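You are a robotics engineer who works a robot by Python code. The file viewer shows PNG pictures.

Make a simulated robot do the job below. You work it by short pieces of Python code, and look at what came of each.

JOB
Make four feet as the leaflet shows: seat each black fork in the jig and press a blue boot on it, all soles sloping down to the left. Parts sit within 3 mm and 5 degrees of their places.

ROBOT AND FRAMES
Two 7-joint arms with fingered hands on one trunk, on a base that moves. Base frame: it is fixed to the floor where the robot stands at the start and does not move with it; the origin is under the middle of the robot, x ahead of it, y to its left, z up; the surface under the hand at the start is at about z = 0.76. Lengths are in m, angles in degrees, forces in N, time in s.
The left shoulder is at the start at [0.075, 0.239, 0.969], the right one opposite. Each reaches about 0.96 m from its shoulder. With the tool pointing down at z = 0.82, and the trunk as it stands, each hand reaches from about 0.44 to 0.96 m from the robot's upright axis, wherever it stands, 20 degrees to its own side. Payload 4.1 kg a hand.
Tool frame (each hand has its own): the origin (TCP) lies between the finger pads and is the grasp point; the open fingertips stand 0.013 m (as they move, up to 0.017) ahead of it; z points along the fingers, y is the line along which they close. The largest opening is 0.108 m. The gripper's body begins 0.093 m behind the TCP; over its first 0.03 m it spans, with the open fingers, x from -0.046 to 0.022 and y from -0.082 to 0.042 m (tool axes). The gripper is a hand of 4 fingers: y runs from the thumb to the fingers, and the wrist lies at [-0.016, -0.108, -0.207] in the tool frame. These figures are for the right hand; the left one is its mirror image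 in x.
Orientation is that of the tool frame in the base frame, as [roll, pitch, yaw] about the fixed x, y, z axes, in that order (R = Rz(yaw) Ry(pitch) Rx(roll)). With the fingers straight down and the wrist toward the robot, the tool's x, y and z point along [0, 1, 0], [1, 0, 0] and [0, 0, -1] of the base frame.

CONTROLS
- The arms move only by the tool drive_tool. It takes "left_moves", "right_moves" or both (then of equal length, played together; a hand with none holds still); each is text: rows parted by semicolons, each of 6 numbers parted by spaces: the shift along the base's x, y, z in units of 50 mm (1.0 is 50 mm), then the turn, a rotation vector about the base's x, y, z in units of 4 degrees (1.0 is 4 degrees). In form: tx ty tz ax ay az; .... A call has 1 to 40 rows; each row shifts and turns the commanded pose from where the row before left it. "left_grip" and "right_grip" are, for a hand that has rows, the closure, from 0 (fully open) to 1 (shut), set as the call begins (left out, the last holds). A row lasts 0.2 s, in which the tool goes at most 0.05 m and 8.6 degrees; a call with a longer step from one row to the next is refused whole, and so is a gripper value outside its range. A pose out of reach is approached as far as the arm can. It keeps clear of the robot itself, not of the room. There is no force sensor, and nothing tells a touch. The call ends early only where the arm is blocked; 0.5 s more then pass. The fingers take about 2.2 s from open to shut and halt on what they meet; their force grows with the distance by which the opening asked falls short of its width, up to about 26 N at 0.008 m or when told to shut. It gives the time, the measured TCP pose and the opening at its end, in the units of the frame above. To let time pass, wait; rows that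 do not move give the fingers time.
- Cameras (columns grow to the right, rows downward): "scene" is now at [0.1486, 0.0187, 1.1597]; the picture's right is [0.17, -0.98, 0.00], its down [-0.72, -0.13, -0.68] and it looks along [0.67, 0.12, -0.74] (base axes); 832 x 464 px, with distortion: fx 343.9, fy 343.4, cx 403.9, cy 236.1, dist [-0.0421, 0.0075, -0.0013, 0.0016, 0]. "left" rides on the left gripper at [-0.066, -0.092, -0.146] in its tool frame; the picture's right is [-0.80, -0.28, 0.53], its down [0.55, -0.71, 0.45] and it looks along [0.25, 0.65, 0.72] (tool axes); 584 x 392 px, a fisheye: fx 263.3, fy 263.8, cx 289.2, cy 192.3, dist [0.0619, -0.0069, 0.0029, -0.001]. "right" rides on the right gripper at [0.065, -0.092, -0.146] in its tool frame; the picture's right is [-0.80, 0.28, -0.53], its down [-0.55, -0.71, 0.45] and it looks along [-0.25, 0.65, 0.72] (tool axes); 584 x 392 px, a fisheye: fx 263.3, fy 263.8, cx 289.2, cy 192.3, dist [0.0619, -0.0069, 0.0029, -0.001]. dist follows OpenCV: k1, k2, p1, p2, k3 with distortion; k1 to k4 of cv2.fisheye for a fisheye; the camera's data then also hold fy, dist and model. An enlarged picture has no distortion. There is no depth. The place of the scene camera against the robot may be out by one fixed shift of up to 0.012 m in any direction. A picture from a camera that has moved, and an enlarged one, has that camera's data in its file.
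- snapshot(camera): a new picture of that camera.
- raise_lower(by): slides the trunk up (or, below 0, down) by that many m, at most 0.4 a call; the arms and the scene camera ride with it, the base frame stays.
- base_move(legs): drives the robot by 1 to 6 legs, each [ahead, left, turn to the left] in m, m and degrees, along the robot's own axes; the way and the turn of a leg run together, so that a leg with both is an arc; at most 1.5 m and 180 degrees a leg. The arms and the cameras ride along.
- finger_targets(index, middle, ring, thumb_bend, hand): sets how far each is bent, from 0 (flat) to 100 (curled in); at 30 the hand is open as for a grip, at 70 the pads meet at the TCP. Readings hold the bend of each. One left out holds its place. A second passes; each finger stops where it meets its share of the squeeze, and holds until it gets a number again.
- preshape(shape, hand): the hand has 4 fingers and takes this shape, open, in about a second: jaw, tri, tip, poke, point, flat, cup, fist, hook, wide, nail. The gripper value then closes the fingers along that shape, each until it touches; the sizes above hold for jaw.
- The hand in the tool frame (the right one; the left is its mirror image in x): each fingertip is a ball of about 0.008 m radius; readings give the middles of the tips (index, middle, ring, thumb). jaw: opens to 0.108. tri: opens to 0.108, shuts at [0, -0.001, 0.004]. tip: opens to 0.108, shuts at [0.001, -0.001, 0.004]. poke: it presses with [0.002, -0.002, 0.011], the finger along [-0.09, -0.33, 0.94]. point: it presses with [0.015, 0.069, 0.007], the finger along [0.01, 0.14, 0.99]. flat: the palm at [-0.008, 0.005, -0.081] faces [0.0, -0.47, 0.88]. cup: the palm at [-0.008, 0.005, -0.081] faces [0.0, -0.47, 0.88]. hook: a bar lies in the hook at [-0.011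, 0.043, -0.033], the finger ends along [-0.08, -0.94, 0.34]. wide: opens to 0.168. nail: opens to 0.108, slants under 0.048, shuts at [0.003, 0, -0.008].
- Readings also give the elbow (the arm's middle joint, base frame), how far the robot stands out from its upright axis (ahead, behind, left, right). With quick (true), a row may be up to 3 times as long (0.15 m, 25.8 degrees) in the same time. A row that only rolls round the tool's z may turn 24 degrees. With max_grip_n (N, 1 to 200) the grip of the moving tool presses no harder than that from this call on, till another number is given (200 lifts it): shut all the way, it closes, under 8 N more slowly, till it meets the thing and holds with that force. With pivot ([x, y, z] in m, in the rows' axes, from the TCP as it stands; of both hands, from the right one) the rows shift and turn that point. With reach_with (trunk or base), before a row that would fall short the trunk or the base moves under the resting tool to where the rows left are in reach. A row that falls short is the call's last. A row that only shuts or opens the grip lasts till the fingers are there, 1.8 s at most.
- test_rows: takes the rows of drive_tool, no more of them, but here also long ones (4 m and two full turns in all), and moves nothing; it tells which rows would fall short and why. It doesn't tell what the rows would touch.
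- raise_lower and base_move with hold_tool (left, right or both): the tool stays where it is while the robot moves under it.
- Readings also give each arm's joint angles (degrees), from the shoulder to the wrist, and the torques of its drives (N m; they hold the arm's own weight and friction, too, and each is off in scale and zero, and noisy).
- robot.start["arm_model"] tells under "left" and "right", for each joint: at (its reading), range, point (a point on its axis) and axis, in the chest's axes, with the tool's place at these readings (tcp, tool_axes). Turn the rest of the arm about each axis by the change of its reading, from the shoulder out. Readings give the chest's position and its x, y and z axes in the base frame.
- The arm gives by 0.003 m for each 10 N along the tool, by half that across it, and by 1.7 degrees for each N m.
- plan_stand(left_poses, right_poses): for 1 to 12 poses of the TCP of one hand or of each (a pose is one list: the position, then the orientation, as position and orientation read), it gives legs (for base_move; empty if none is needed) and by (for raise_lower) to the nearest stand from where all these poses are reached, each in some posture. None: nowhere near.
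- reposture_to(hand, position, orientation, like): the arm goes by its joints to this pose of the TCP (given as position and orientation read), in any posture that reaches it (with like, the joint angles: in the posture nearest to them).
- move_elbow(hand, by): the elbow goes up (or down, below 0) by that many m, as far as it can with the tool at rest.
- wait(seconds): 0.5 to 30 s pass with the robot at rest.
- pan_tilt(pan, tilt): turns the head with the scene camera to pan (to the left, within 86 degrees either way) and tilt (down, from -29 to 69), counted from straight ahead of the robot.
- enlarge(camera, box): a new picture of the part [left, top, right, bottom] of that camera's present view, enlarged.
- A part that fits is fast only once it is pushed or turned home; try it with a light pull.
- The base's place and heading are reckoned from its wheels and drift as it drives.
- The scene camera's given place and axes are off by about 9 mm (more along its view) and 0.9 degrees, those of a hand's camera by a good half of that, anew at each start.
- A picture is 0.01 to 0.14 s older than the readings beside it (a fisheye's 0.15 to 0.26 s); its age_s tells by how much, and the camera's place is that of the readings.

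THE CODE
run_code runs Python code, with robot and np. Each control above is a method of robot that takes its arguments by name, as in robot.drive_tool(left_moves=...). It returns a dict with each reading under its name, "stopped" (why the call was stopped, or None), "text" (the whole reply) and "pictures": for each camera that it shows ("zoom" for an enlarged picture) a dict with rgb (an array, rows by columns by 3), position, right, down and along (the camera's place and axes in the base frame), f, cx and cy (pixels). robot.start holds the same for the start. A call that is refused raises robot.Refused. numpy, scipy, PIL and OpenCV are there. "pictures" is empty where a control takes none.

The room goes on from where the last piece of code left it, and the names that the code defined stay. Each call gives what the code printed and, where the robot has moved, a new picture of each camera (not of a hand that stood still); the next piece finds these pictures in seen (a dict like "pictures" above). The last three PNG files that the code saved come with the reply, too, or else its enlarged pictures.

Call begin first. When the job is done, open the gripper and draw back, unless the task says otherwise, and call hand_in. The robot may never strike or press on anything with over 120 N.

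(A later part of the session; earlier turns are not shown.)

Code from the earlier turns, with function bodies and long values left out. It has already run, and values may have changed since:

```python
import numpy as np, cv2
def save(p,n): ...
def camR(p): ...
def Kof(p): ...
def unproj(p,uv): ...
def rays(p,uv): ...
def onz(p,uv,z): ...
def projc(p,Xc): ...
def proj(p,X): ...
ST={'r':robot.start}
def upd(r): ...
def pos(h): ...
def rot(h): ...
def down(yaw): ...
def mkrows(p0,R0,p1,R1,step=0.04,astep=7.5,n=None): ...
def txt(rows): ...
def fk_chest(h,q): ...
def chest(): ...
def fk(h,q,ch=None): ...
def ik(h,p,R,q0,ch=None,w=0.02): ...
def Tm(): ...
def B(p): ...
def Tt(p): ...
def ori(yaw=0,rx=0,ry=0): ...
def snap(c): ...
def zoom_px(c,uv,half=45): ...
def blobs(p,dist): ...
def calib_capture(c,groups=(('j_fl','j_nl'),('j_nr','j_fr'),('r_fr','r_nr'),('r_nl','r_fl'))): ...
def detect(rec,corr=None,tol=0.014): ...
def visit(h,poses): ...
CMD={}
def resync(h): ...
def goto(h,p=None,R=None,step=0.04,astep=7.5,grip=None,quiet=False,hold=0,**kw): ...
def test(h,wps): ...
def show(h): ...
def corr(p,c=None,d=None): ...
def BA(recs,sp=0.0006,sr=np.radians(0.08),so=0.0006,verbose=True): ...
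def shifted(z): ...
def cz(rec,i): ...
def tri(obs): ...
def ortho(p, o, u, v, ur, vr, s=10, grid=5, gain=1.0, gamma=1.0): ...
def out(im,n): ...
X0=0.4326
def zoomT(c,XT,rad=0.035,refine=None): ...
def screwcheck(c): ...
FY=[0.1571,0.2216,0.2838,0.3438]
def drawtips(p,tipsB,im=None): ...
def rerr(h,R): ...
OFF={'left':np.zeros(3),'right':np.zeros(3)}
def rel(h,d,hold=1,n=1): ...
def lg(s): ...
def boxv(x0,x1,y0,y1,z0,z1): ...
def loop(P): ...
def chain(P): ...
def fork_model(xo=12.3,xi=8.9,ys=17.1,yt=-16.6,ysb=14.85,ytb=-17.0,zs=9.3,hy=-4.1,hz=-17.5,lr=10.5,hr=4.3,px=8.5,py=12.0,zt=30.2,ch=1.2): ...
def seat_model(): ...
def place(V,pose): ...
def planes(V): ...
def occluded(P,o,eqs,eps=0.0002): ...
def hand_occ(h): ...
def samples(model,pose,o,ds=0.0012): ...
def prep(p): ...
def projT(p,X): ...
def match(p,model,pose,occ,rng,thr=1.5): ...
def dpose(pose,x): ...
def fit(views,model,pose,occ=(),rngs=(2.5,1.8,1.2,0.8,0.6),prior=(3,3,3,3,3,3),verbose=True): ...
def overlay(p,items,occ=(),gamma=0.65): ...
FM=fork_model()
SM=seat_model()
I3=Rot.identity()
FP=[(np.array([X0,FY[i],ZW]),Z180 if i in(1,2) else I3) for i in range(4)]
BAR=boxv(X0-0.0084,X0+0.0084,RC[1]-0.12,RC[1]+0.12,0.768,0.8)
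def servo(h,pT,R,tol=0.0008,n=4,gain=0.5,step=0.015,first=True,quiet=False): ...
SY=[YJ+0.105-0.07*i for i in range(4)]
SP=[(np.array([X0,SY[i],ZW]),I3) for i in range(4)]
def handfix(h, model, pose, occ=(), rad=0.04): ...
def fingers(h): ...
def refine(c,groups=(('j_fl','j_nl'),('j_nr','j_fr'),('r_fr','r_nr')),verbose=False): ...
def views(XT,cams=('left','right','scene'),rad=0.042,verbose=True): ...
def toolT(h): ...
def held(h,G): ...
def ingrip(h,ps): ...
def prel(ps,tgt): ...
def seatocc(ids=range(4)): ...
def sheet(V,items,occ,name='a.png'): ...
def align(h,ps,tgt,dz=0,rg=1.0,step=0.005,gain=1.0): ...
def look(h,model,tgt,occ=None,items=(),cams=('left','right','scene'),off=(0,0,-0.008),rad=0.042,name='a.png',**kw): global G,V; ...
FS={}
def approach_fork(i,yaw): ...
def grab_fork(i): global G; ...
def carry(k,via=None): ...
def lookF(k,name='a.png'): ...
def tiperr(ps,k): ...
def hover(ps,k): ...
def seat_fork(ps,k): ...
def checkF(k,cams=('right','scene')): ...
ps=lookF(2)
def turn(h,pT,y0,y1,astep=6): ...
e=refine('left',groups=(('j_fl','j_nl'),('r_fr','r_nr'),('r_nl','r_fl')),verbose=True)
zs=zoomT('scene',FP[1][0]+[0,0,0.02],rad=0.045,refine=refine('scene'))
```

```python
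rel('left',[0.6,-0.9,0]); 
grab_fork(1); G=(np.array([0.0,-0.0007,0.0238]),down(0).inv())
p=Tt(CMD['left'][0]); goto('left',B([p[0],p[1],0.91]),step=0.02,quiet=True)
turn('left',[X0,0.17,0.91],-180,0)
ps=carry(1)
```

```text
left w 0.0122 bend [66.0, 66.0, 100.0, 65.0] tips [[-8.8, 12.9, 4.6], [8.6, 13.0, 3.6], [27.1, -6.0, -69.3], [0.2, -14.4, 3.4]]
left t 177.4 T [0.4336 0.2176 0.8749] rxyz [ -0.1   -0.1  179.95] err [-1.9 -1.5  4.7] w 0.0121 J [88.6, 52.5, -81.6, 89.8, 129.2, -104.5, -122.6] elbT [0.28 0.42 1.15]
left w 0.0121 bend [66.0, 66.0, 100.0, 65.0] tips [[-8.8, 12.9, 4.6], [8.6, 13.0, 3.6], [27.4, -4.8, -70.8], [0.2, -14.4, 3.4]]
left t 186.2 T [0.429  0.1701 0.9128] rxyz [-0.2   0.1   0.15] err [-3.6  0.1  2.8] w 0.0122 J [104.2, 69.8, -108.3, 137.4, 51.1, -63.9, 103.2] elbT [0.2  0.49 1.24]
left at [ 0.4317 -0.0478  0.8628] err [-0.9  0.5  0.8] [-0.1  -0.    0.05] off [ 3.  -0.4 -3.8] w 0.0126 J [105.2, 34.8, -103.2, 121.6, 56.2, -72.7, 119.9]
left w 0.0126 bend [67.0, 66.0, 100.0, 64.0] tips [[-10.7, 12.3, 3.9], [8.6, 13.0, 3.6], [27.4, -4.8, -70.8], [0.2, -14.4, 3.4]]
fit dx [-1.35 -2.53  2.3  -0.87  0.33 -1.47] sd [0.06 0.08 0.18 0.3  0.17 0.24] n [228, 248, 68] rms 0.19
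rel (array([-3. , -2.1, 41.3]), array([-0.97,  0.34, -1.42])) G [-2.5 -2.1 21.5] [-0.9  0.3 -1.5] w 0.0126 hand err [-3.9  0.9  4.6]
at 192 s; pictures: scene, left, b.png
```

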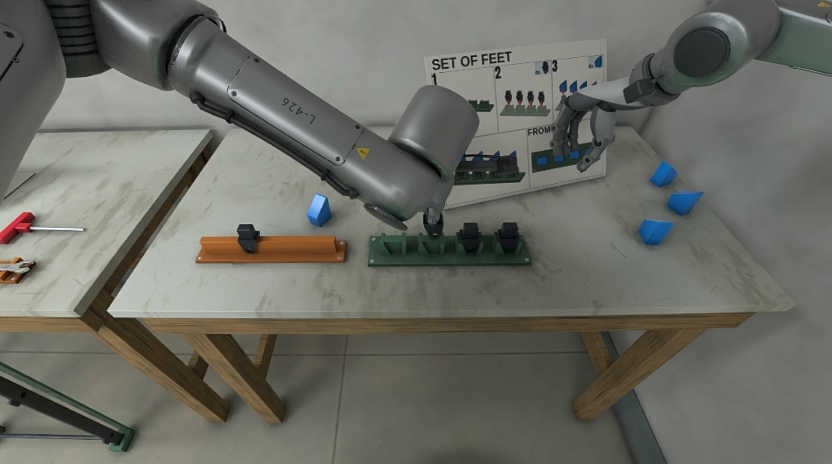

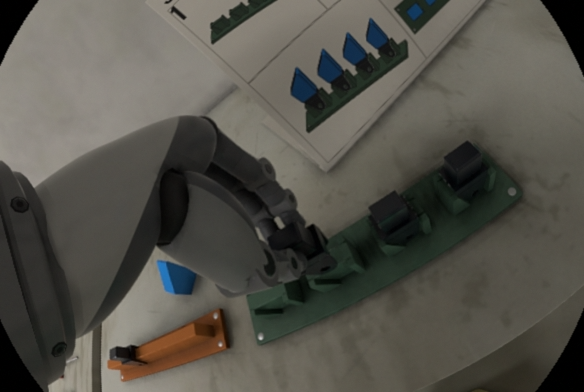

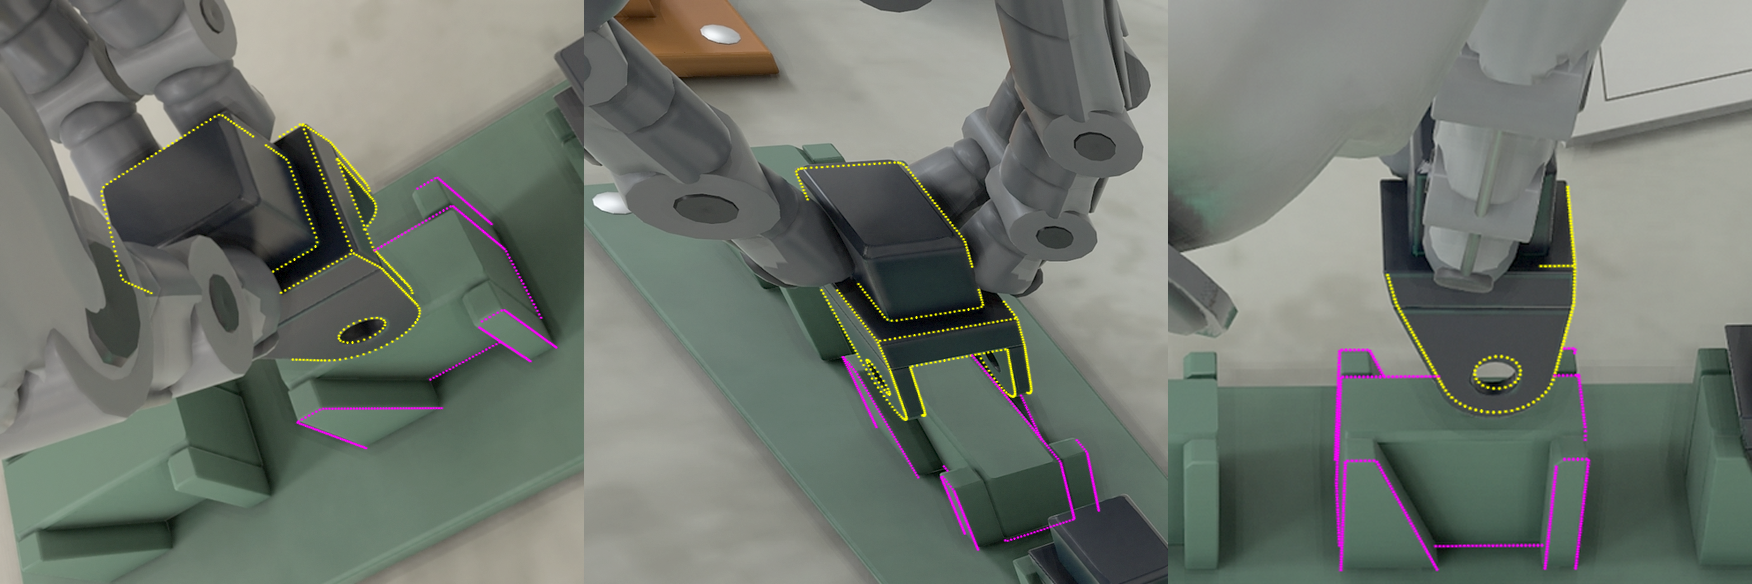

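```python
CAMS=('left','right','scene')
ps,ok=hover(ps,1); print(ok)
if ok:
    align('left',ps,SP[1],dz=0.017,rg=0.6,step=0.003,gain=0.5); ps=lookF(1,'b.png')
```

```text
rel (array([-0.41, -0.07, 29.1 ]), array([-0.28,  0.22, -0.17])) G [-2.5 -0.8 21.6] [-1.   0.2 -1.3] w 0.0126 hand err [-5.5  0.8  2.8]
tip [-0.5 -0.2  2.1]
True
rel (array([-0.33,  0.14, 17.61]), array([ 0.04, -0.14, -0.27])) G [-1.4 -1.5 21.5] [-0.8  0.3 -1.5] w 0.0126 hand err [-5.  -0.1  3.2]
at 195 s; pictures: scene, left, a.png, b.png
```

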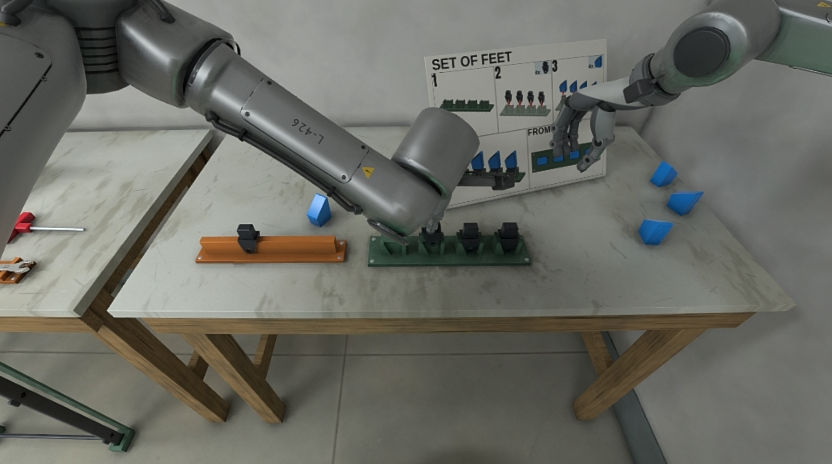

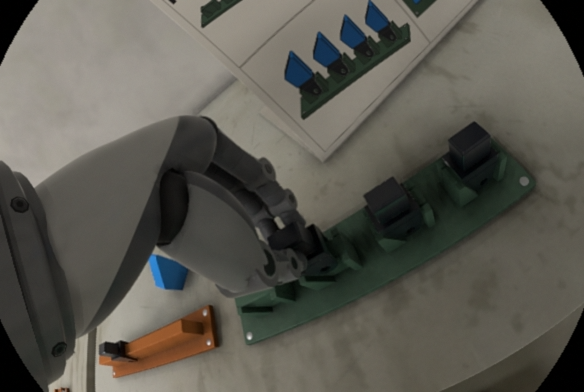

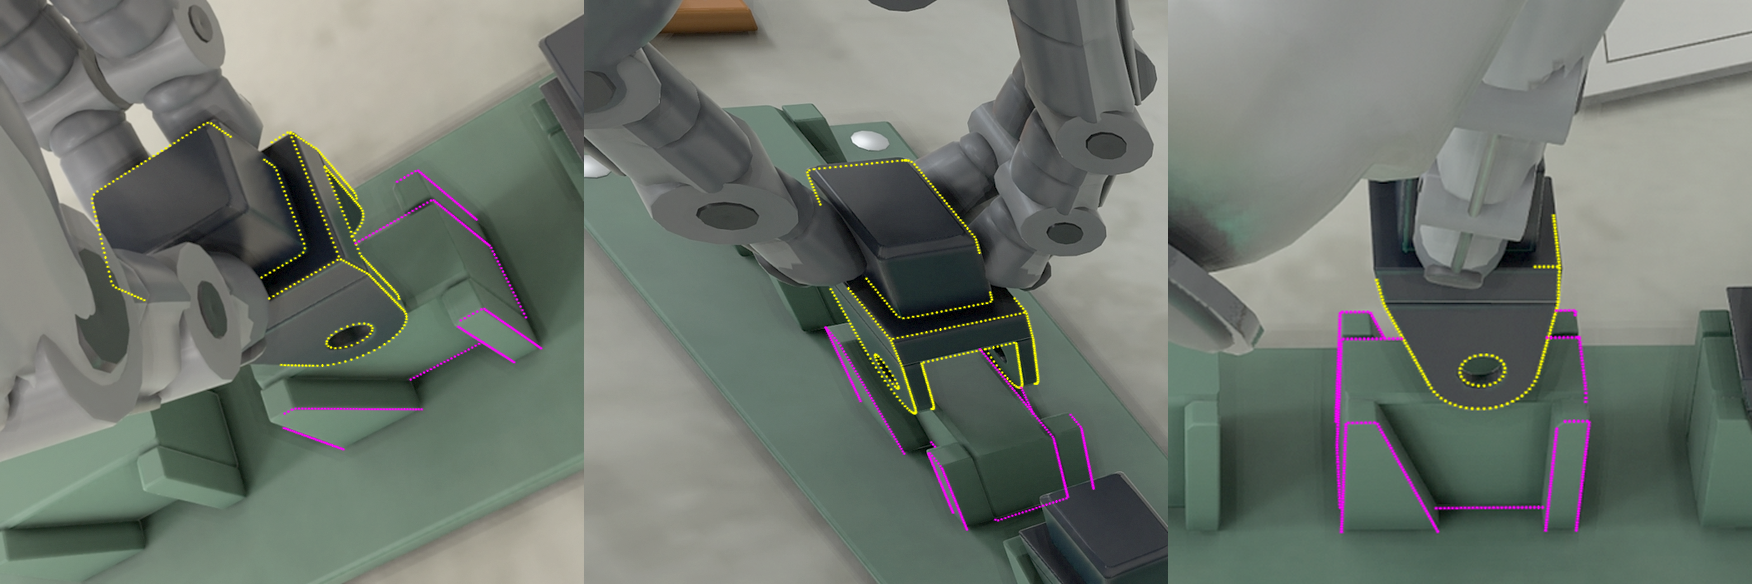

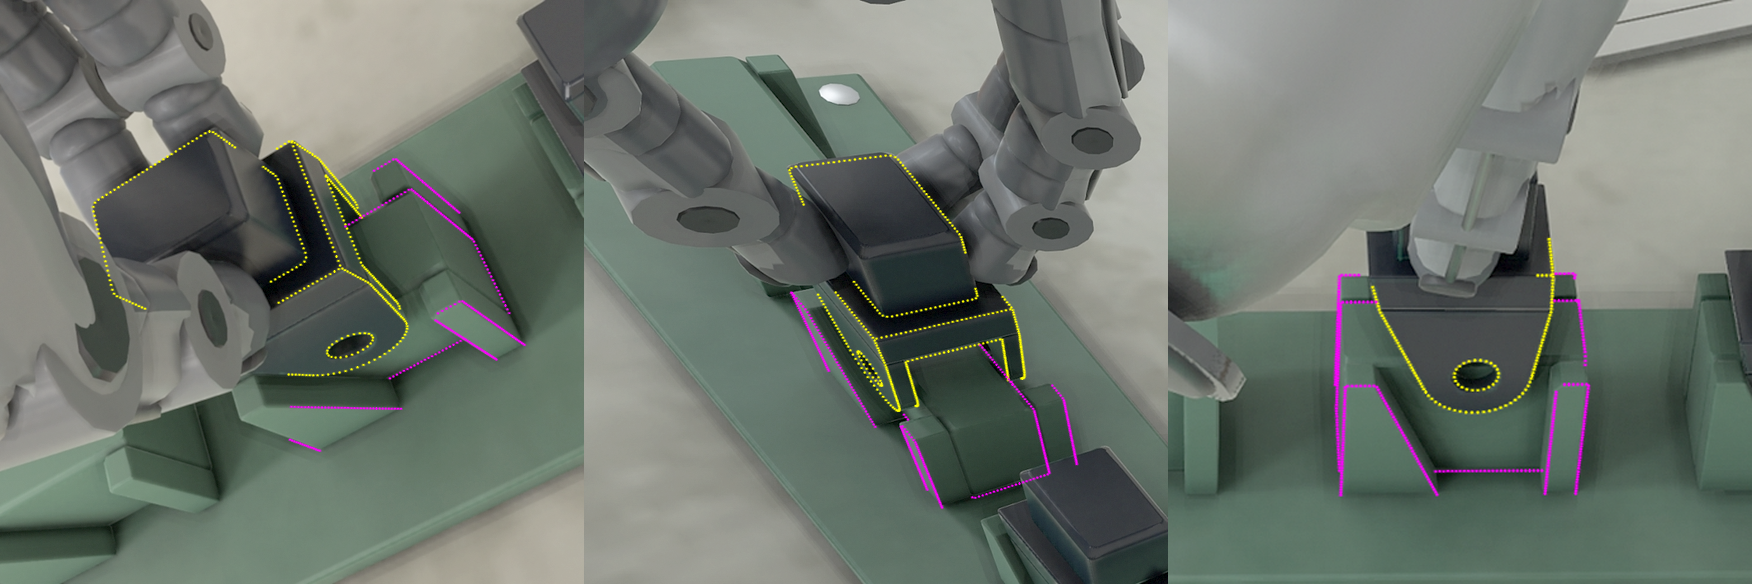

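```python
ok=seat_fork(ps,1); print(ok)
if ok:
    goto('left',B([X0+0.01,0.12,0.91]),ori(),step=0.035,hold=1)
    upd(robot.move_elbow(hand='left',by=-0.08)); show('left')
    print(test('left',[(B([X0,FY[2],0.91]),ori(-y)) for y in (45,90,135,180)]+[(B([X0,FY[2],0.824]),ori(180))])[:200])
    checkF(1)
```

```text
rel (array([ 0.34, -1.44,  3.76]), array([ 0.07,  0.26, -0.12])) G [-2.2 -2.8 22. ] [-0.7  0.7 -1.4] w 0.0126 hand err [-3.3 -0.8  3.6]
rel (array([-0.43, -0.94,  0.22]), array([1.1 , 1.6 , 1.92])) G [-2.4 -2.  20.6] [0.4 2.1 0.4] w 0.0123 hand err [-4.6 -0.8  5.9]
rel (array([ 0.09, -1.35,  0.25]), array([-0.28,  0.19,  0.36])) G [-3.  -1.4 20.2] [-1.   0.9 -1.4] w 0.0123 hand err [-4.8 -0.6  7.5]
False
at 199 s; pictures: scene, left, a.png
```

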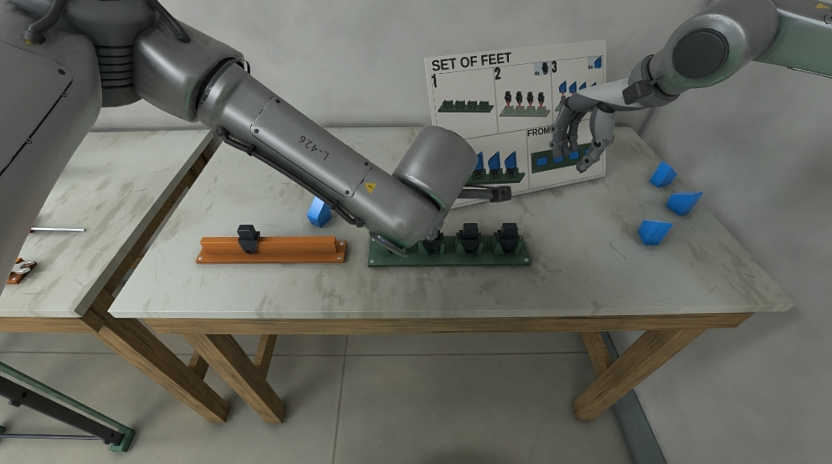

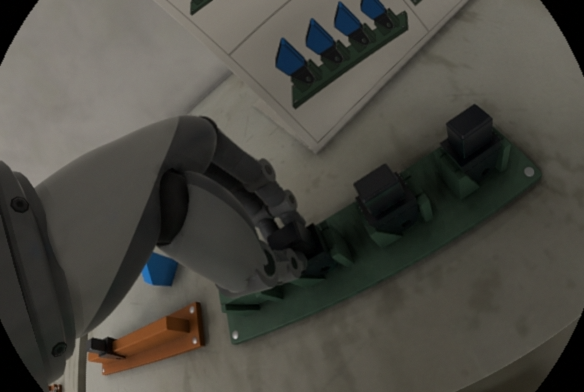

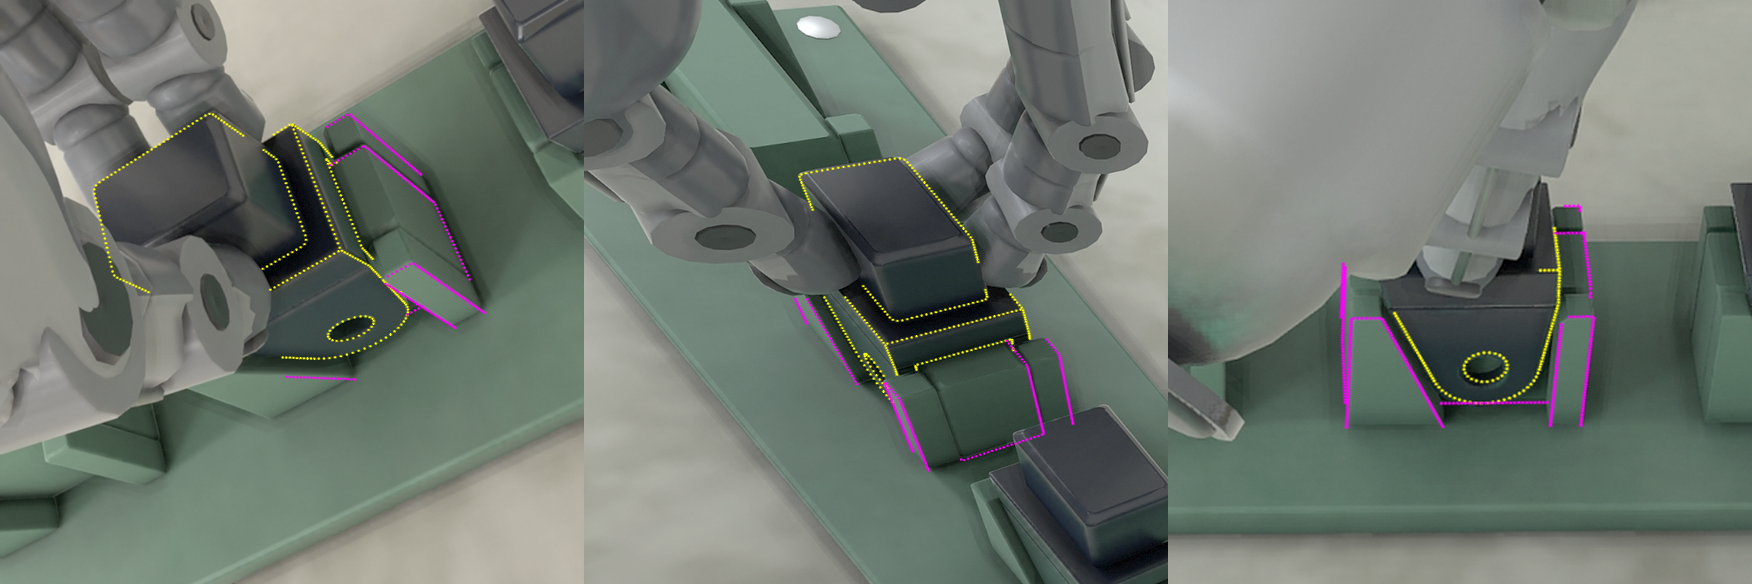

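```python
rel('left',[0,1.7,3],n=2); rel('left',[0,0,-2],n=2); ps=lookF(1)
e,a=prel(ps,SP[1])
if e[2]<0.6 and np.abs(e[:2]).max()<1.6:
    rel('left',[0,0,2],n=1)
    goto('left',grip=0.62,quiet=True,hold=2); fingers('left')
    goto('left',CMD['left'][0]+[0,0,0.08],step=0.012,hold=1,quiet=True)
    goto('left',B([X0+0.01,0.12,0.91]),ori(),step=0.035,hold=1)
    upd(robot.move_elbow(hand='left',by=-0.08)); show('left')
    print(test('left',[(B([X0,FY[2],0.91]),ori(-y)) for y in (45,90,135,180)]+[(B([X0,FY[2],0.824]),ori(180))])[:200])
    checkF(1)
```

```text
rel (array([ 0.06, -0.45, -0.5 ]), array([0.16, 0.24, 0.2 ])) G [-1.8 -1.6 21.7] [-0.6  0.8 -1.3] w 0.0129 hand err [-4.6 -2.7  7.2]
left w 0.041 bend [55.0, 55.0, 95.0, 55.0] tips [[-8.6, 28.3, 3.6], [9.2, 28.3, 3.9], [27.3, -7.7, -60.0], [1.6, -29.2, 3.6]]
left t 207.3 T [0.4343 0.1175 0.9124] rxyz [-0.3  -0.2   0.25] err [-8.3 -2.5  2.4] w 0.041 J [105.7, 62.0, -105.7, 134.7, 54.2, -66.9, 107.2] elbT [0.23 0.45 1.24]
left t 208.3 T [0.4361 0.1181 0.9131] rxyz [-0.3  -0.1   0.35] err [-6.5 -1.9  3.1] w 0.041 J [89.3, 61.7, -85.7, 134.5, 54.1, -79.2, 99.8] elbT [0.25 0.47 1.16]
every row is in reach
left fingertips at the last pose, as now bent (base frame): [[0.308, 0.389, 0.823], [0.313, 0.371, 0.823], [0.352, 0.364, 0.887], [0.366, 0.393, 0.824]]
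fit dx [-0.14 -0.39 -0.05  0.1   0.14 -0.12] sd [0.05 0.1  0.17 0.42 0.2  0.26] n [253, 248] rms 0.25
(array([-0.14, -0.39, -0.05]), array([ 0.1 ,  0.14, -0.12]))
at 208 s; pictures: scene, left, a.png, b.png
```

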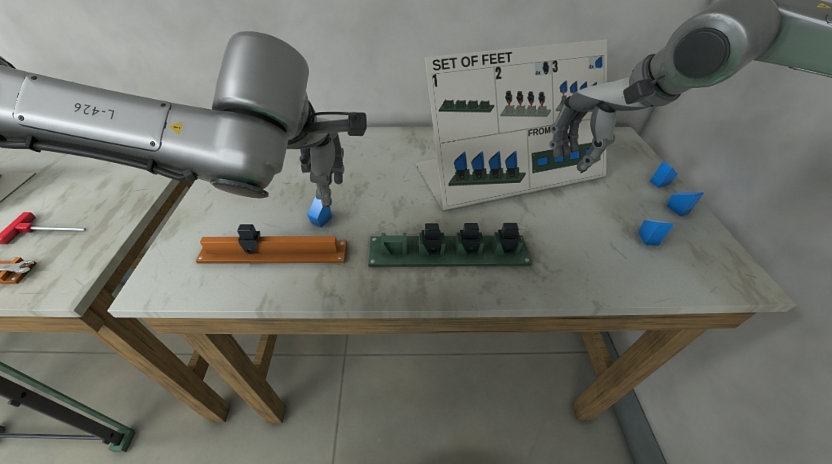

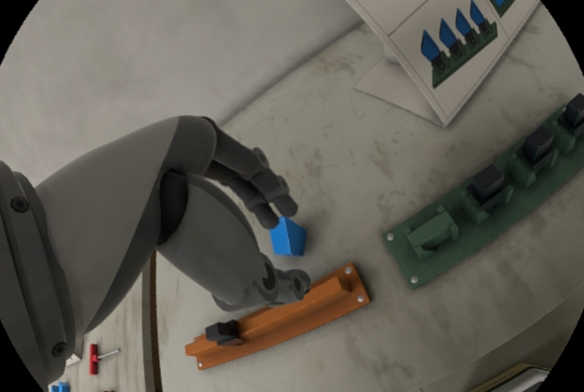

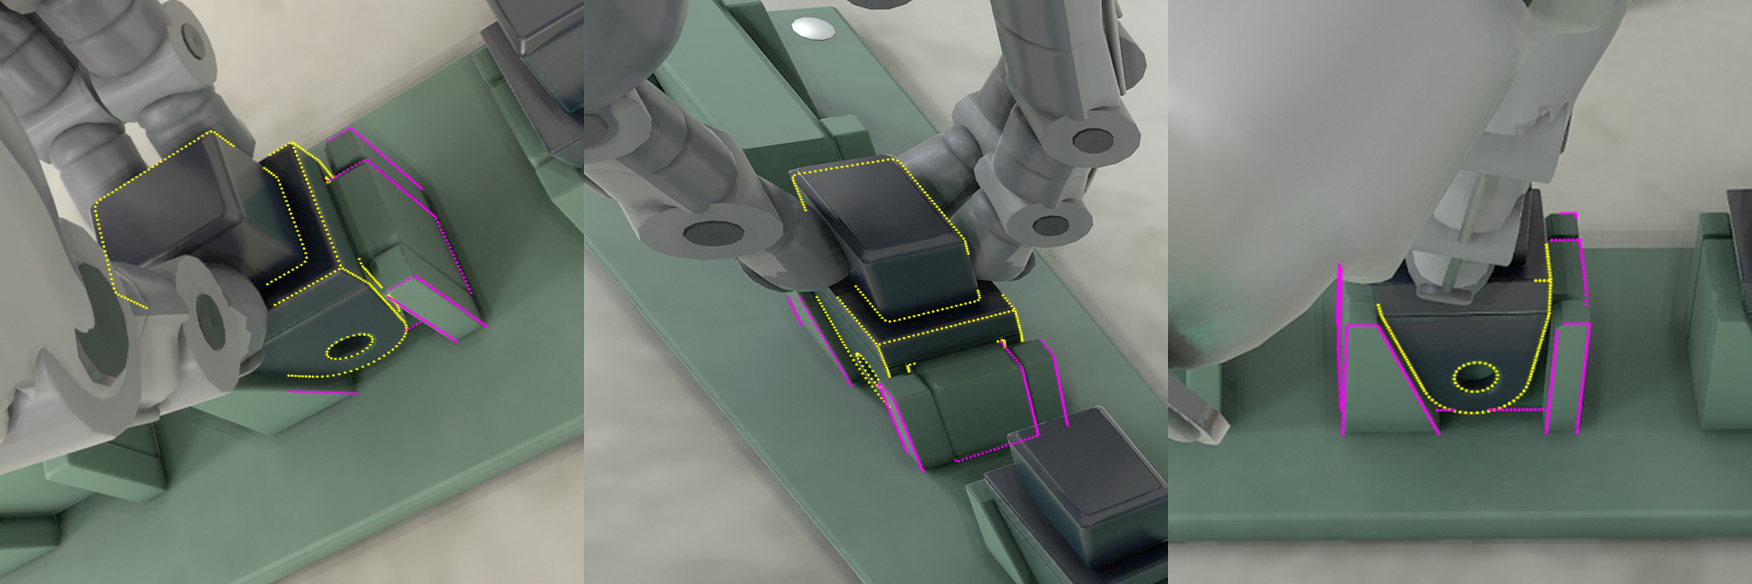

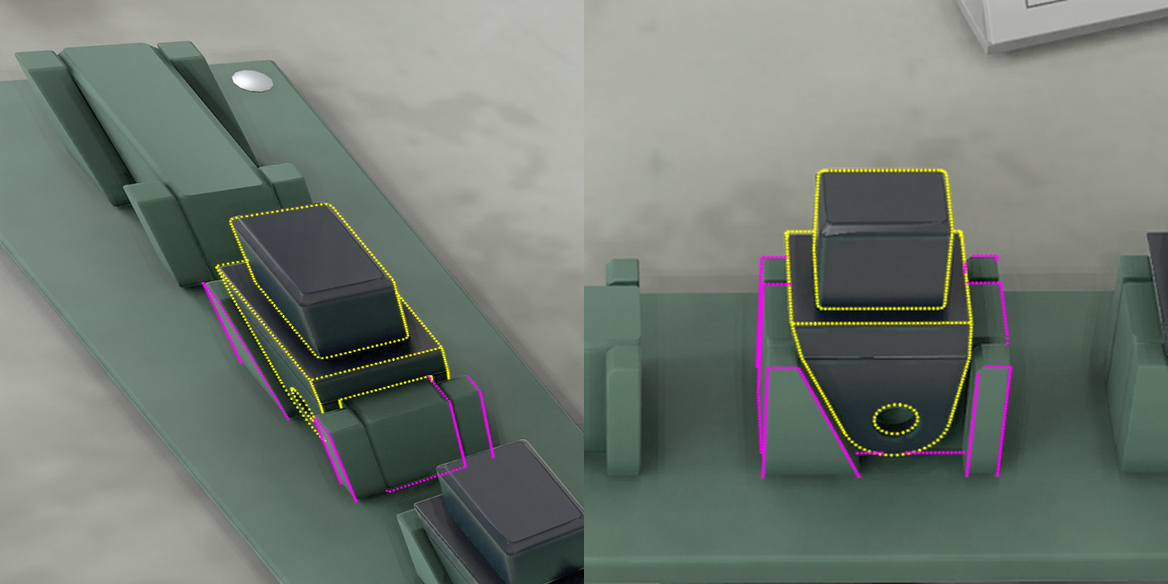

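```python
resync('left'); OFF['left']=np.zeros(3)
goto('left',B([X0+0.01,0.22,0.91]),ori(-20),step=0.035,quiet=True)
turn('left',[X0,FY[2],0.91],-20,-180)
OFF['left']=CMD['left'][0]-pos('left')
approach_fork(2,180)
```

```text
left t 216.9 T [0.4353 0.2864 0.9123] rxyz [  0.5   -0.2  179.54] err [2.7 2.6 2.3] w 0.041 J [90.6, 59.6, -81.8, 88.8, 130.3, -110.4, -128.9] elbT [0.25 0.45 1.17]
left at [0.4314 0.2846 0.8531] err [-0.6  1.1 -0.9] [-0.3   0.1  -0.35] off [-2.7 -2.6 -2.3] w 0.041 J [89.0, 58.1, -87.9, 90.0, 128.3, -103.3, -131.4]
left at [0.4325 0.2831 0.8233] err [ 0.5 -0.5 -0.7] [-0.3  -0.2   0.15] off [-1.1 -3.5 -0.7] w 0.041 J [86.3, 57.1, -87.8, 89.7, 125.9, -101.1, -131.4]
fit dx [ 0.66 -0.97  2.1  -0.91 -0.48 -0.04] sd [0.34 0.24 0.67 0.46 0.41 0.25] n [260] rms 0.2
hand rel fork [-0.5  0.8 21. ]
at 222 s; pictures: scene, left, a.png
```

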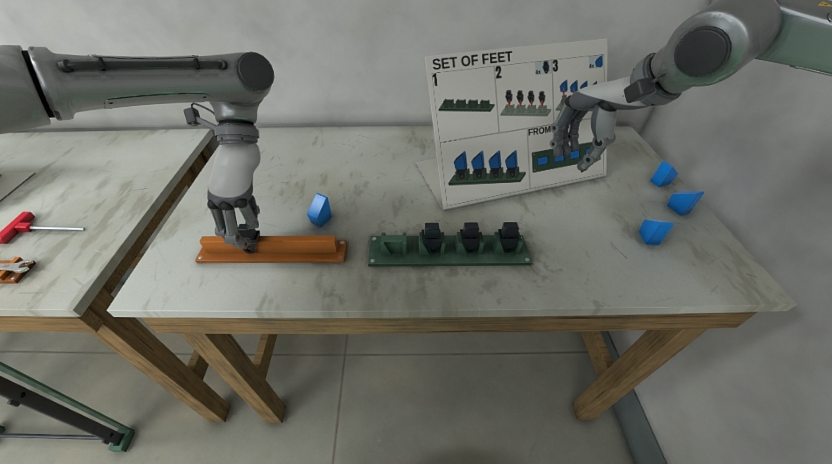

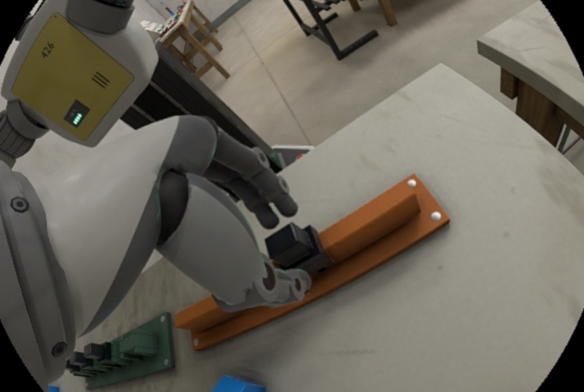

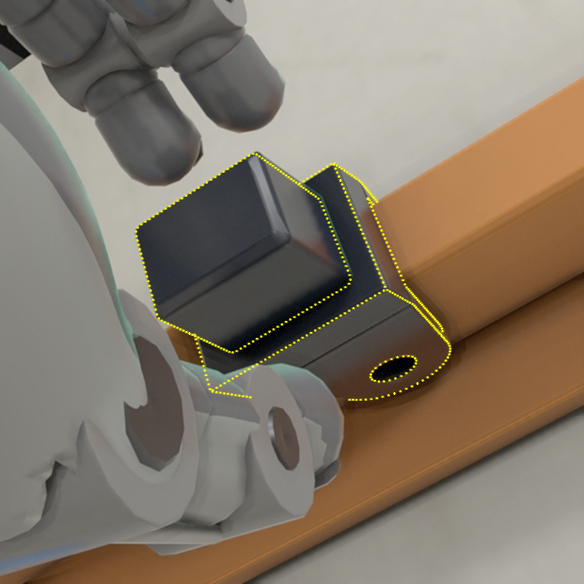

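```python
rel('left',[0,-0.3,1.5]); 
grab_fork(2); G=(np.array([-0.001,-0.001,0.023]),down(0).inv())
p=Tt(CMD['left'][0]); goto('left',B([p[0],p[1],0.91]),step=0.02,quiet=True)
turn('left',[X0,0.17,0.91],-180,0)
def carry(k,via=None):
    goto('left',B([X0,SY[k],0.905]),ori(),step=0.03,astep=6,hold=1,quiet=True)
    OFF['left']=CMD['left'][0]-pos('left')
    servo('left',[X0+0.001,SY[k]+0.001,0.862],ori(),tol=0.002,n=2); fingers('left')
    return look('left',FM,SP[k],items=[(SM,SP[k])],occ=seatocc()+[place(c,ps) for ps in FS.values() for c in FM['C']],name='b.png')
ps=carry(0)
```

```text
left w 0.0108 bend [66.0, 66.0, 99.0, 65.0] tips [[-9.9, 12.0, 4.6], [10.2, 13.3, 3.7], [27.0, -6.7, -66.1], [-0.2, -15.1, 3.0]]
left t 227.6 T [0.4326 0.2838 0.8744] rxyz [   0.4     0.3  -179.85] err [ 1.7  4.  -0.4] w 0.0108 J [90.5, 59.0, -86.6, 90.1, 129.5, -105.0, -130.1] elbT [0.25 0.45 1.16]
left w 0.0108 bend [66.0, 66.0, 100.0, 65.0] tips [[-9.2, 12.0, 4.9], [10.2, 13.3, 3.7], [26.8, -4.6, -71.1], [-0.2, -15.1, 3.0]]
left t 236.0 T [0.4328 0.1741 0.9109] rxyz [-0.1   0.   -0.45] err [0.2 4.1 0.9] w 0.0113 J [108.6, 69.9, -113.0, 136.4, 51.8, -60.5, 102.7] elbT [0.19 0.48 1.25]
left at [0.4328 0.0233 0.8604] err [-0.8  0.6 -1.6] [ 0.1   0.1  -0.05] off [-0.8 -2.1 -1.6] w 0.0112 J [106.2, 44.5, -109.3, 128.1, 51.7, -68.0, 119.2]
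left w 0.0112 bend [66.0, 66.0, 100.0, 65.0] tips [[-9.2, 12.0, 4.9], [10.2, 13.3, 3.7], [26.8, -4.6, -71.1], [-0.2, -15.1, 3.0]]
fit dx [ 0.13  1.99 -1.74  0.43 -0.   -1.64] sd [0.07 0.08 0.16 0.32 0.17 0.27] n [209, 234, 146] rms 0.23
rel (array([-0.68,  2.63, 35.66]), array([ 0.53,  0.1 , -1.69])) G [ 1.  -0.9 24.7] [ 0.4 -0.  -1.6] w 0.0112 hand err [ 0.1  2.7 -0. ]
at 240 s; pictures: scene, left, b.png
```

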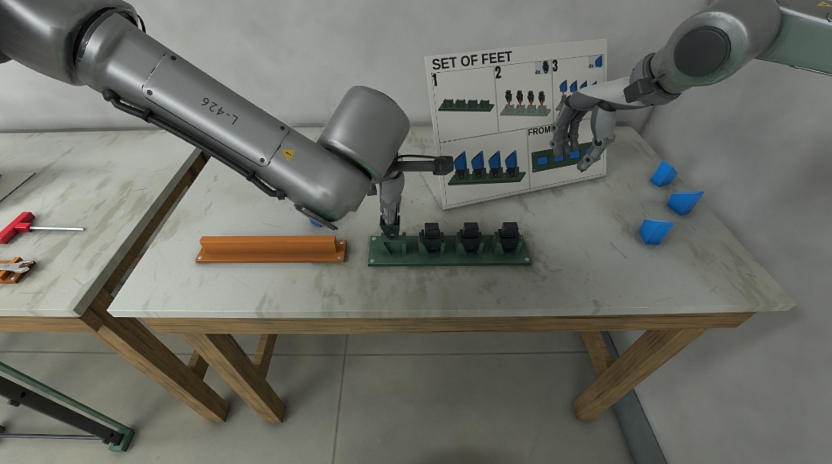

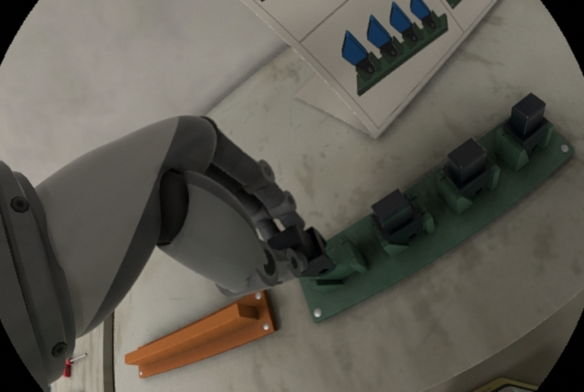

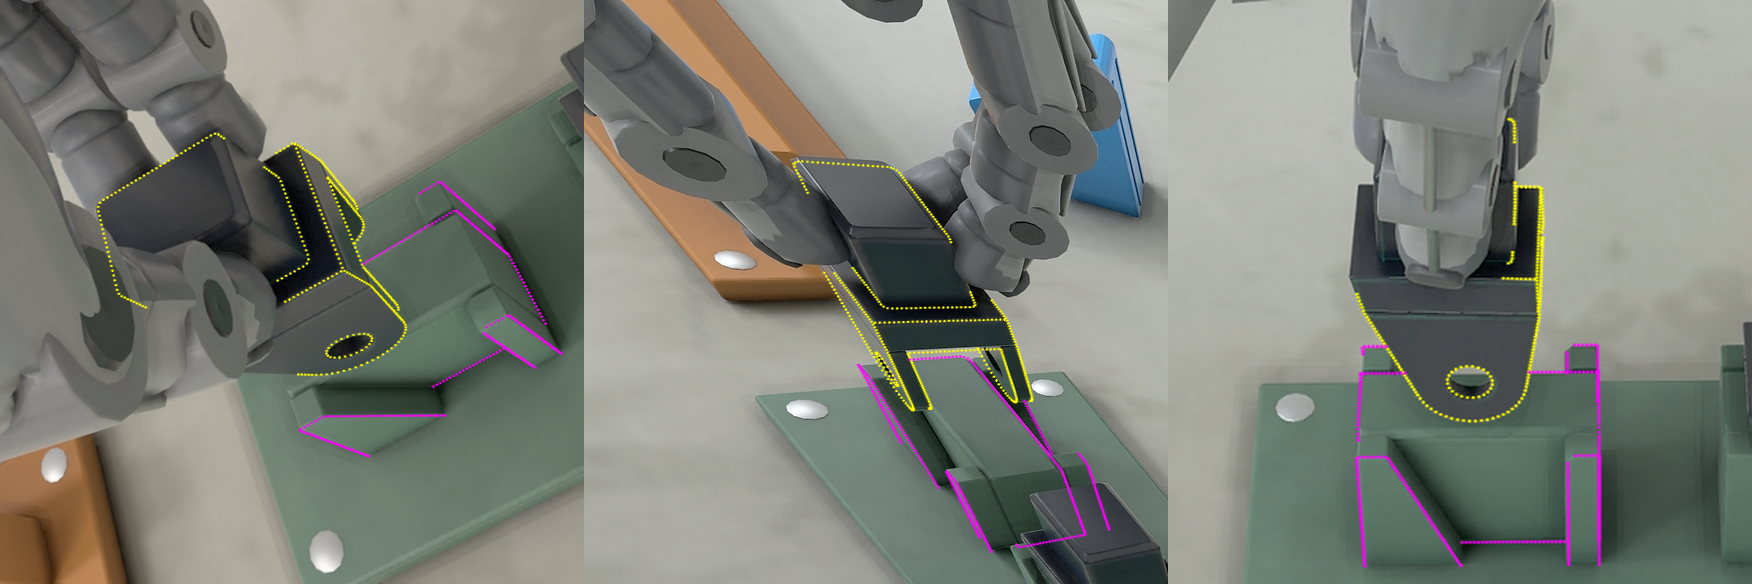

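```python
ps,ok=hover(ps,0); print(ok)
if ok:
    align('left',ps,SP[0],dz=0.017,rg=0.6,step=0.003,gain=0.5); ps=lookF(0,'b.png')
    e,a=prel(ps,SP[0])
    if abs(e[2]-17)<2 and abs(e[0])<1:
        align('left',ps,(SP[0][0]+[0,0.0005,0],I3),dz=0.004,rg=0.5,step=0.004,gain=0.7); ps=lookF(0)
        align('left',ps,(SP[0][0]+[0,0.0005,0],I3),dz=-0.003,rg=0.5,step=0.002,gain=0.7); ps=lookF(0)
```

```text
rel (array([-0.21, -0.56, 31.95]), array([ 0.74, -0.08, -0.44])) G [-0.  -1.2 24. ] [ 1.  -0.2 -1.6] w 0.0116 hand err [0.2 3.2 0.1]
tip [-0.2 -0.2  4.9]
True
rel (array([-0.23, -0.29, 15.26]), array([-0.49,  0.69,  0.  ])) G [ 1.2 -0.9 24.4] [ 0.2  0.5 -1.6] w 0.0118 hand err [-0.1  1.9 -1.1]
rel (array([ 0.63, -0.31,  4.24]), array([-0.71,  0.75, -0.08])) G [-0.2 -2.5 25.3] [-0.   1.2 -1.8] w 0.0118 hand err [2.  2.9 0. ]
rel (array([ 0.54, -0.45, -0.55]), array([ 0.31,  0.53, -0.12])) G [ 1.  -1.6 24.1] [ 0.6  1.3 -1.9] w 0.0118 hand err [1.4 0.9 1.2]
at 246 s; pictures: scene, left, b.png, a.png
```

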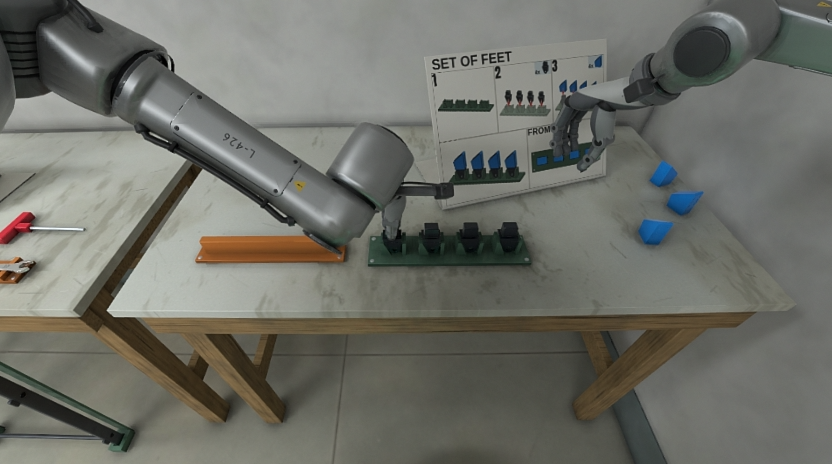

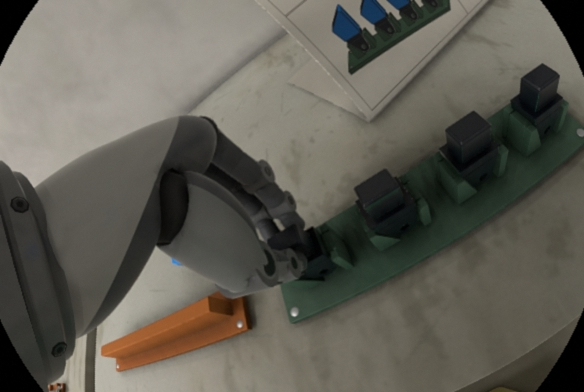

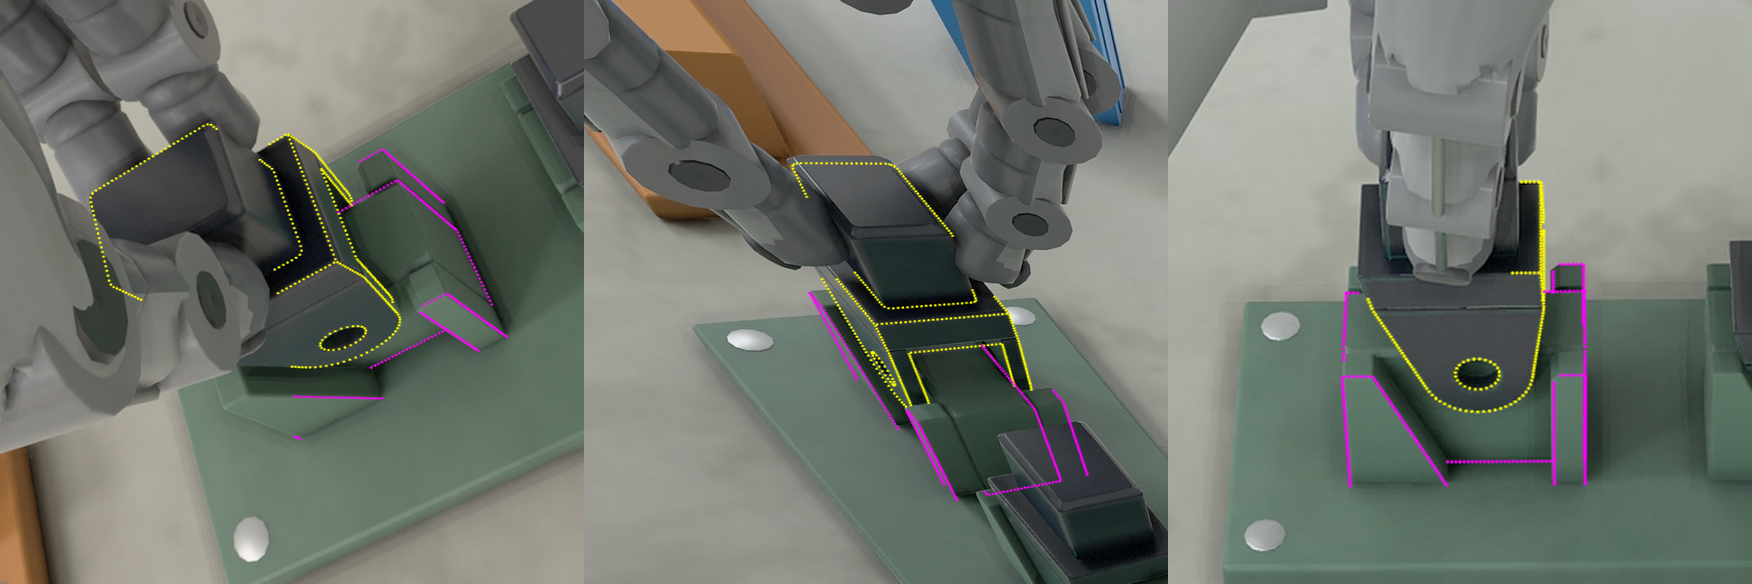

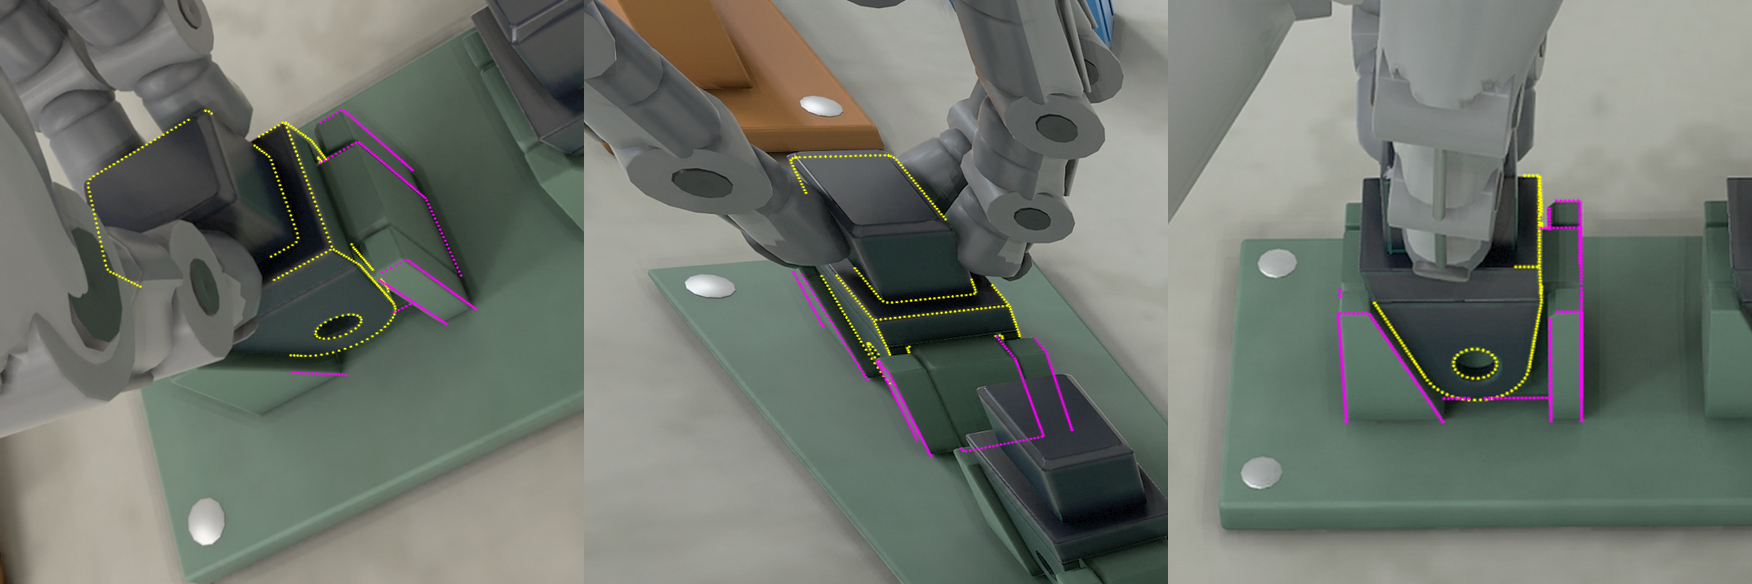

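```python
rel('left',[0,0,-1.5]); rel('left',[0,0,2.5])
goto('left',grip=0.62,quiet=True,hold=2)
goto('left',CMD['left'][0]+[0,0,0.08],step=0.012,hold=1,quiet=True)
goto('left',B([0.45,0.12,0.91]),ori(),step=0.035,hold=1,quiet=True)
upd(robot.move_elbow(hand='left',by=-0.09))
goto('left',B([0.50,0.27,0.91]),ori(),step=0.035,hold=2)
checkF(0)
BL=np.array([0.535,0.178,0.785])
ALL=(('j_fl','j_nl'),('j_nr','j_fr'),('r_fr','r_nr'),('r_nl','r_fl'))
BV=[]
for c in ('left','right','scene'):
    BV.append(zoomT(c,BL,rad=0.045,refine=refine(c,ALL,verbose=True)))
out(np.hstack([np.asarray(BV[0]['rgb']),np.asarray(BV[1]['rgb']),cv2.resize(np.asarray(BV[2]['rgb'])[:,186:647],(584,584))]),'a.png')
```

```text
left t 255.3 T [0.4991 0.2752 0.9119] rxyz [ 0.1   0.2  -0.25] err [-0.9  5.2  1.9] w 0.0397 J [84.7, 78.7, -86.7, 124.1, 57.9, -61.3, 76.2] elbT [0.16 0.55 1.17]
fit dx [ 0.09 -0.49 -0.19 -0.69  0.11 -0.17] sd [0.06 0.08 0.15 0.36 0.2  0.27] n [244, 269] rms 0.24
(array([ 0.09, -0.49, -0.19]), array([-0.69,  0.11, -0.17]))
left ['j_fl', 'r_fr', 'r_nr'] [-0.07  0.04  0.04] [ 0.4  0.7 -0.5] res 1.1
right ['j_fl', 'j_nr', 'j_fr', 'r_fr', 'r_nr'] [0.03 0.12 0.05] [ 0.7 -0.5  0.9] res 0.4
scene ['j_fl', 'j_nl', 'j_nr', 'r_fr', 'r_nr', 'r_nl'] [0. 0. 0.] [ 0. -0.  0.] res 0.3
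at 255 s; pictures: scene, left, b.png, a.png
```

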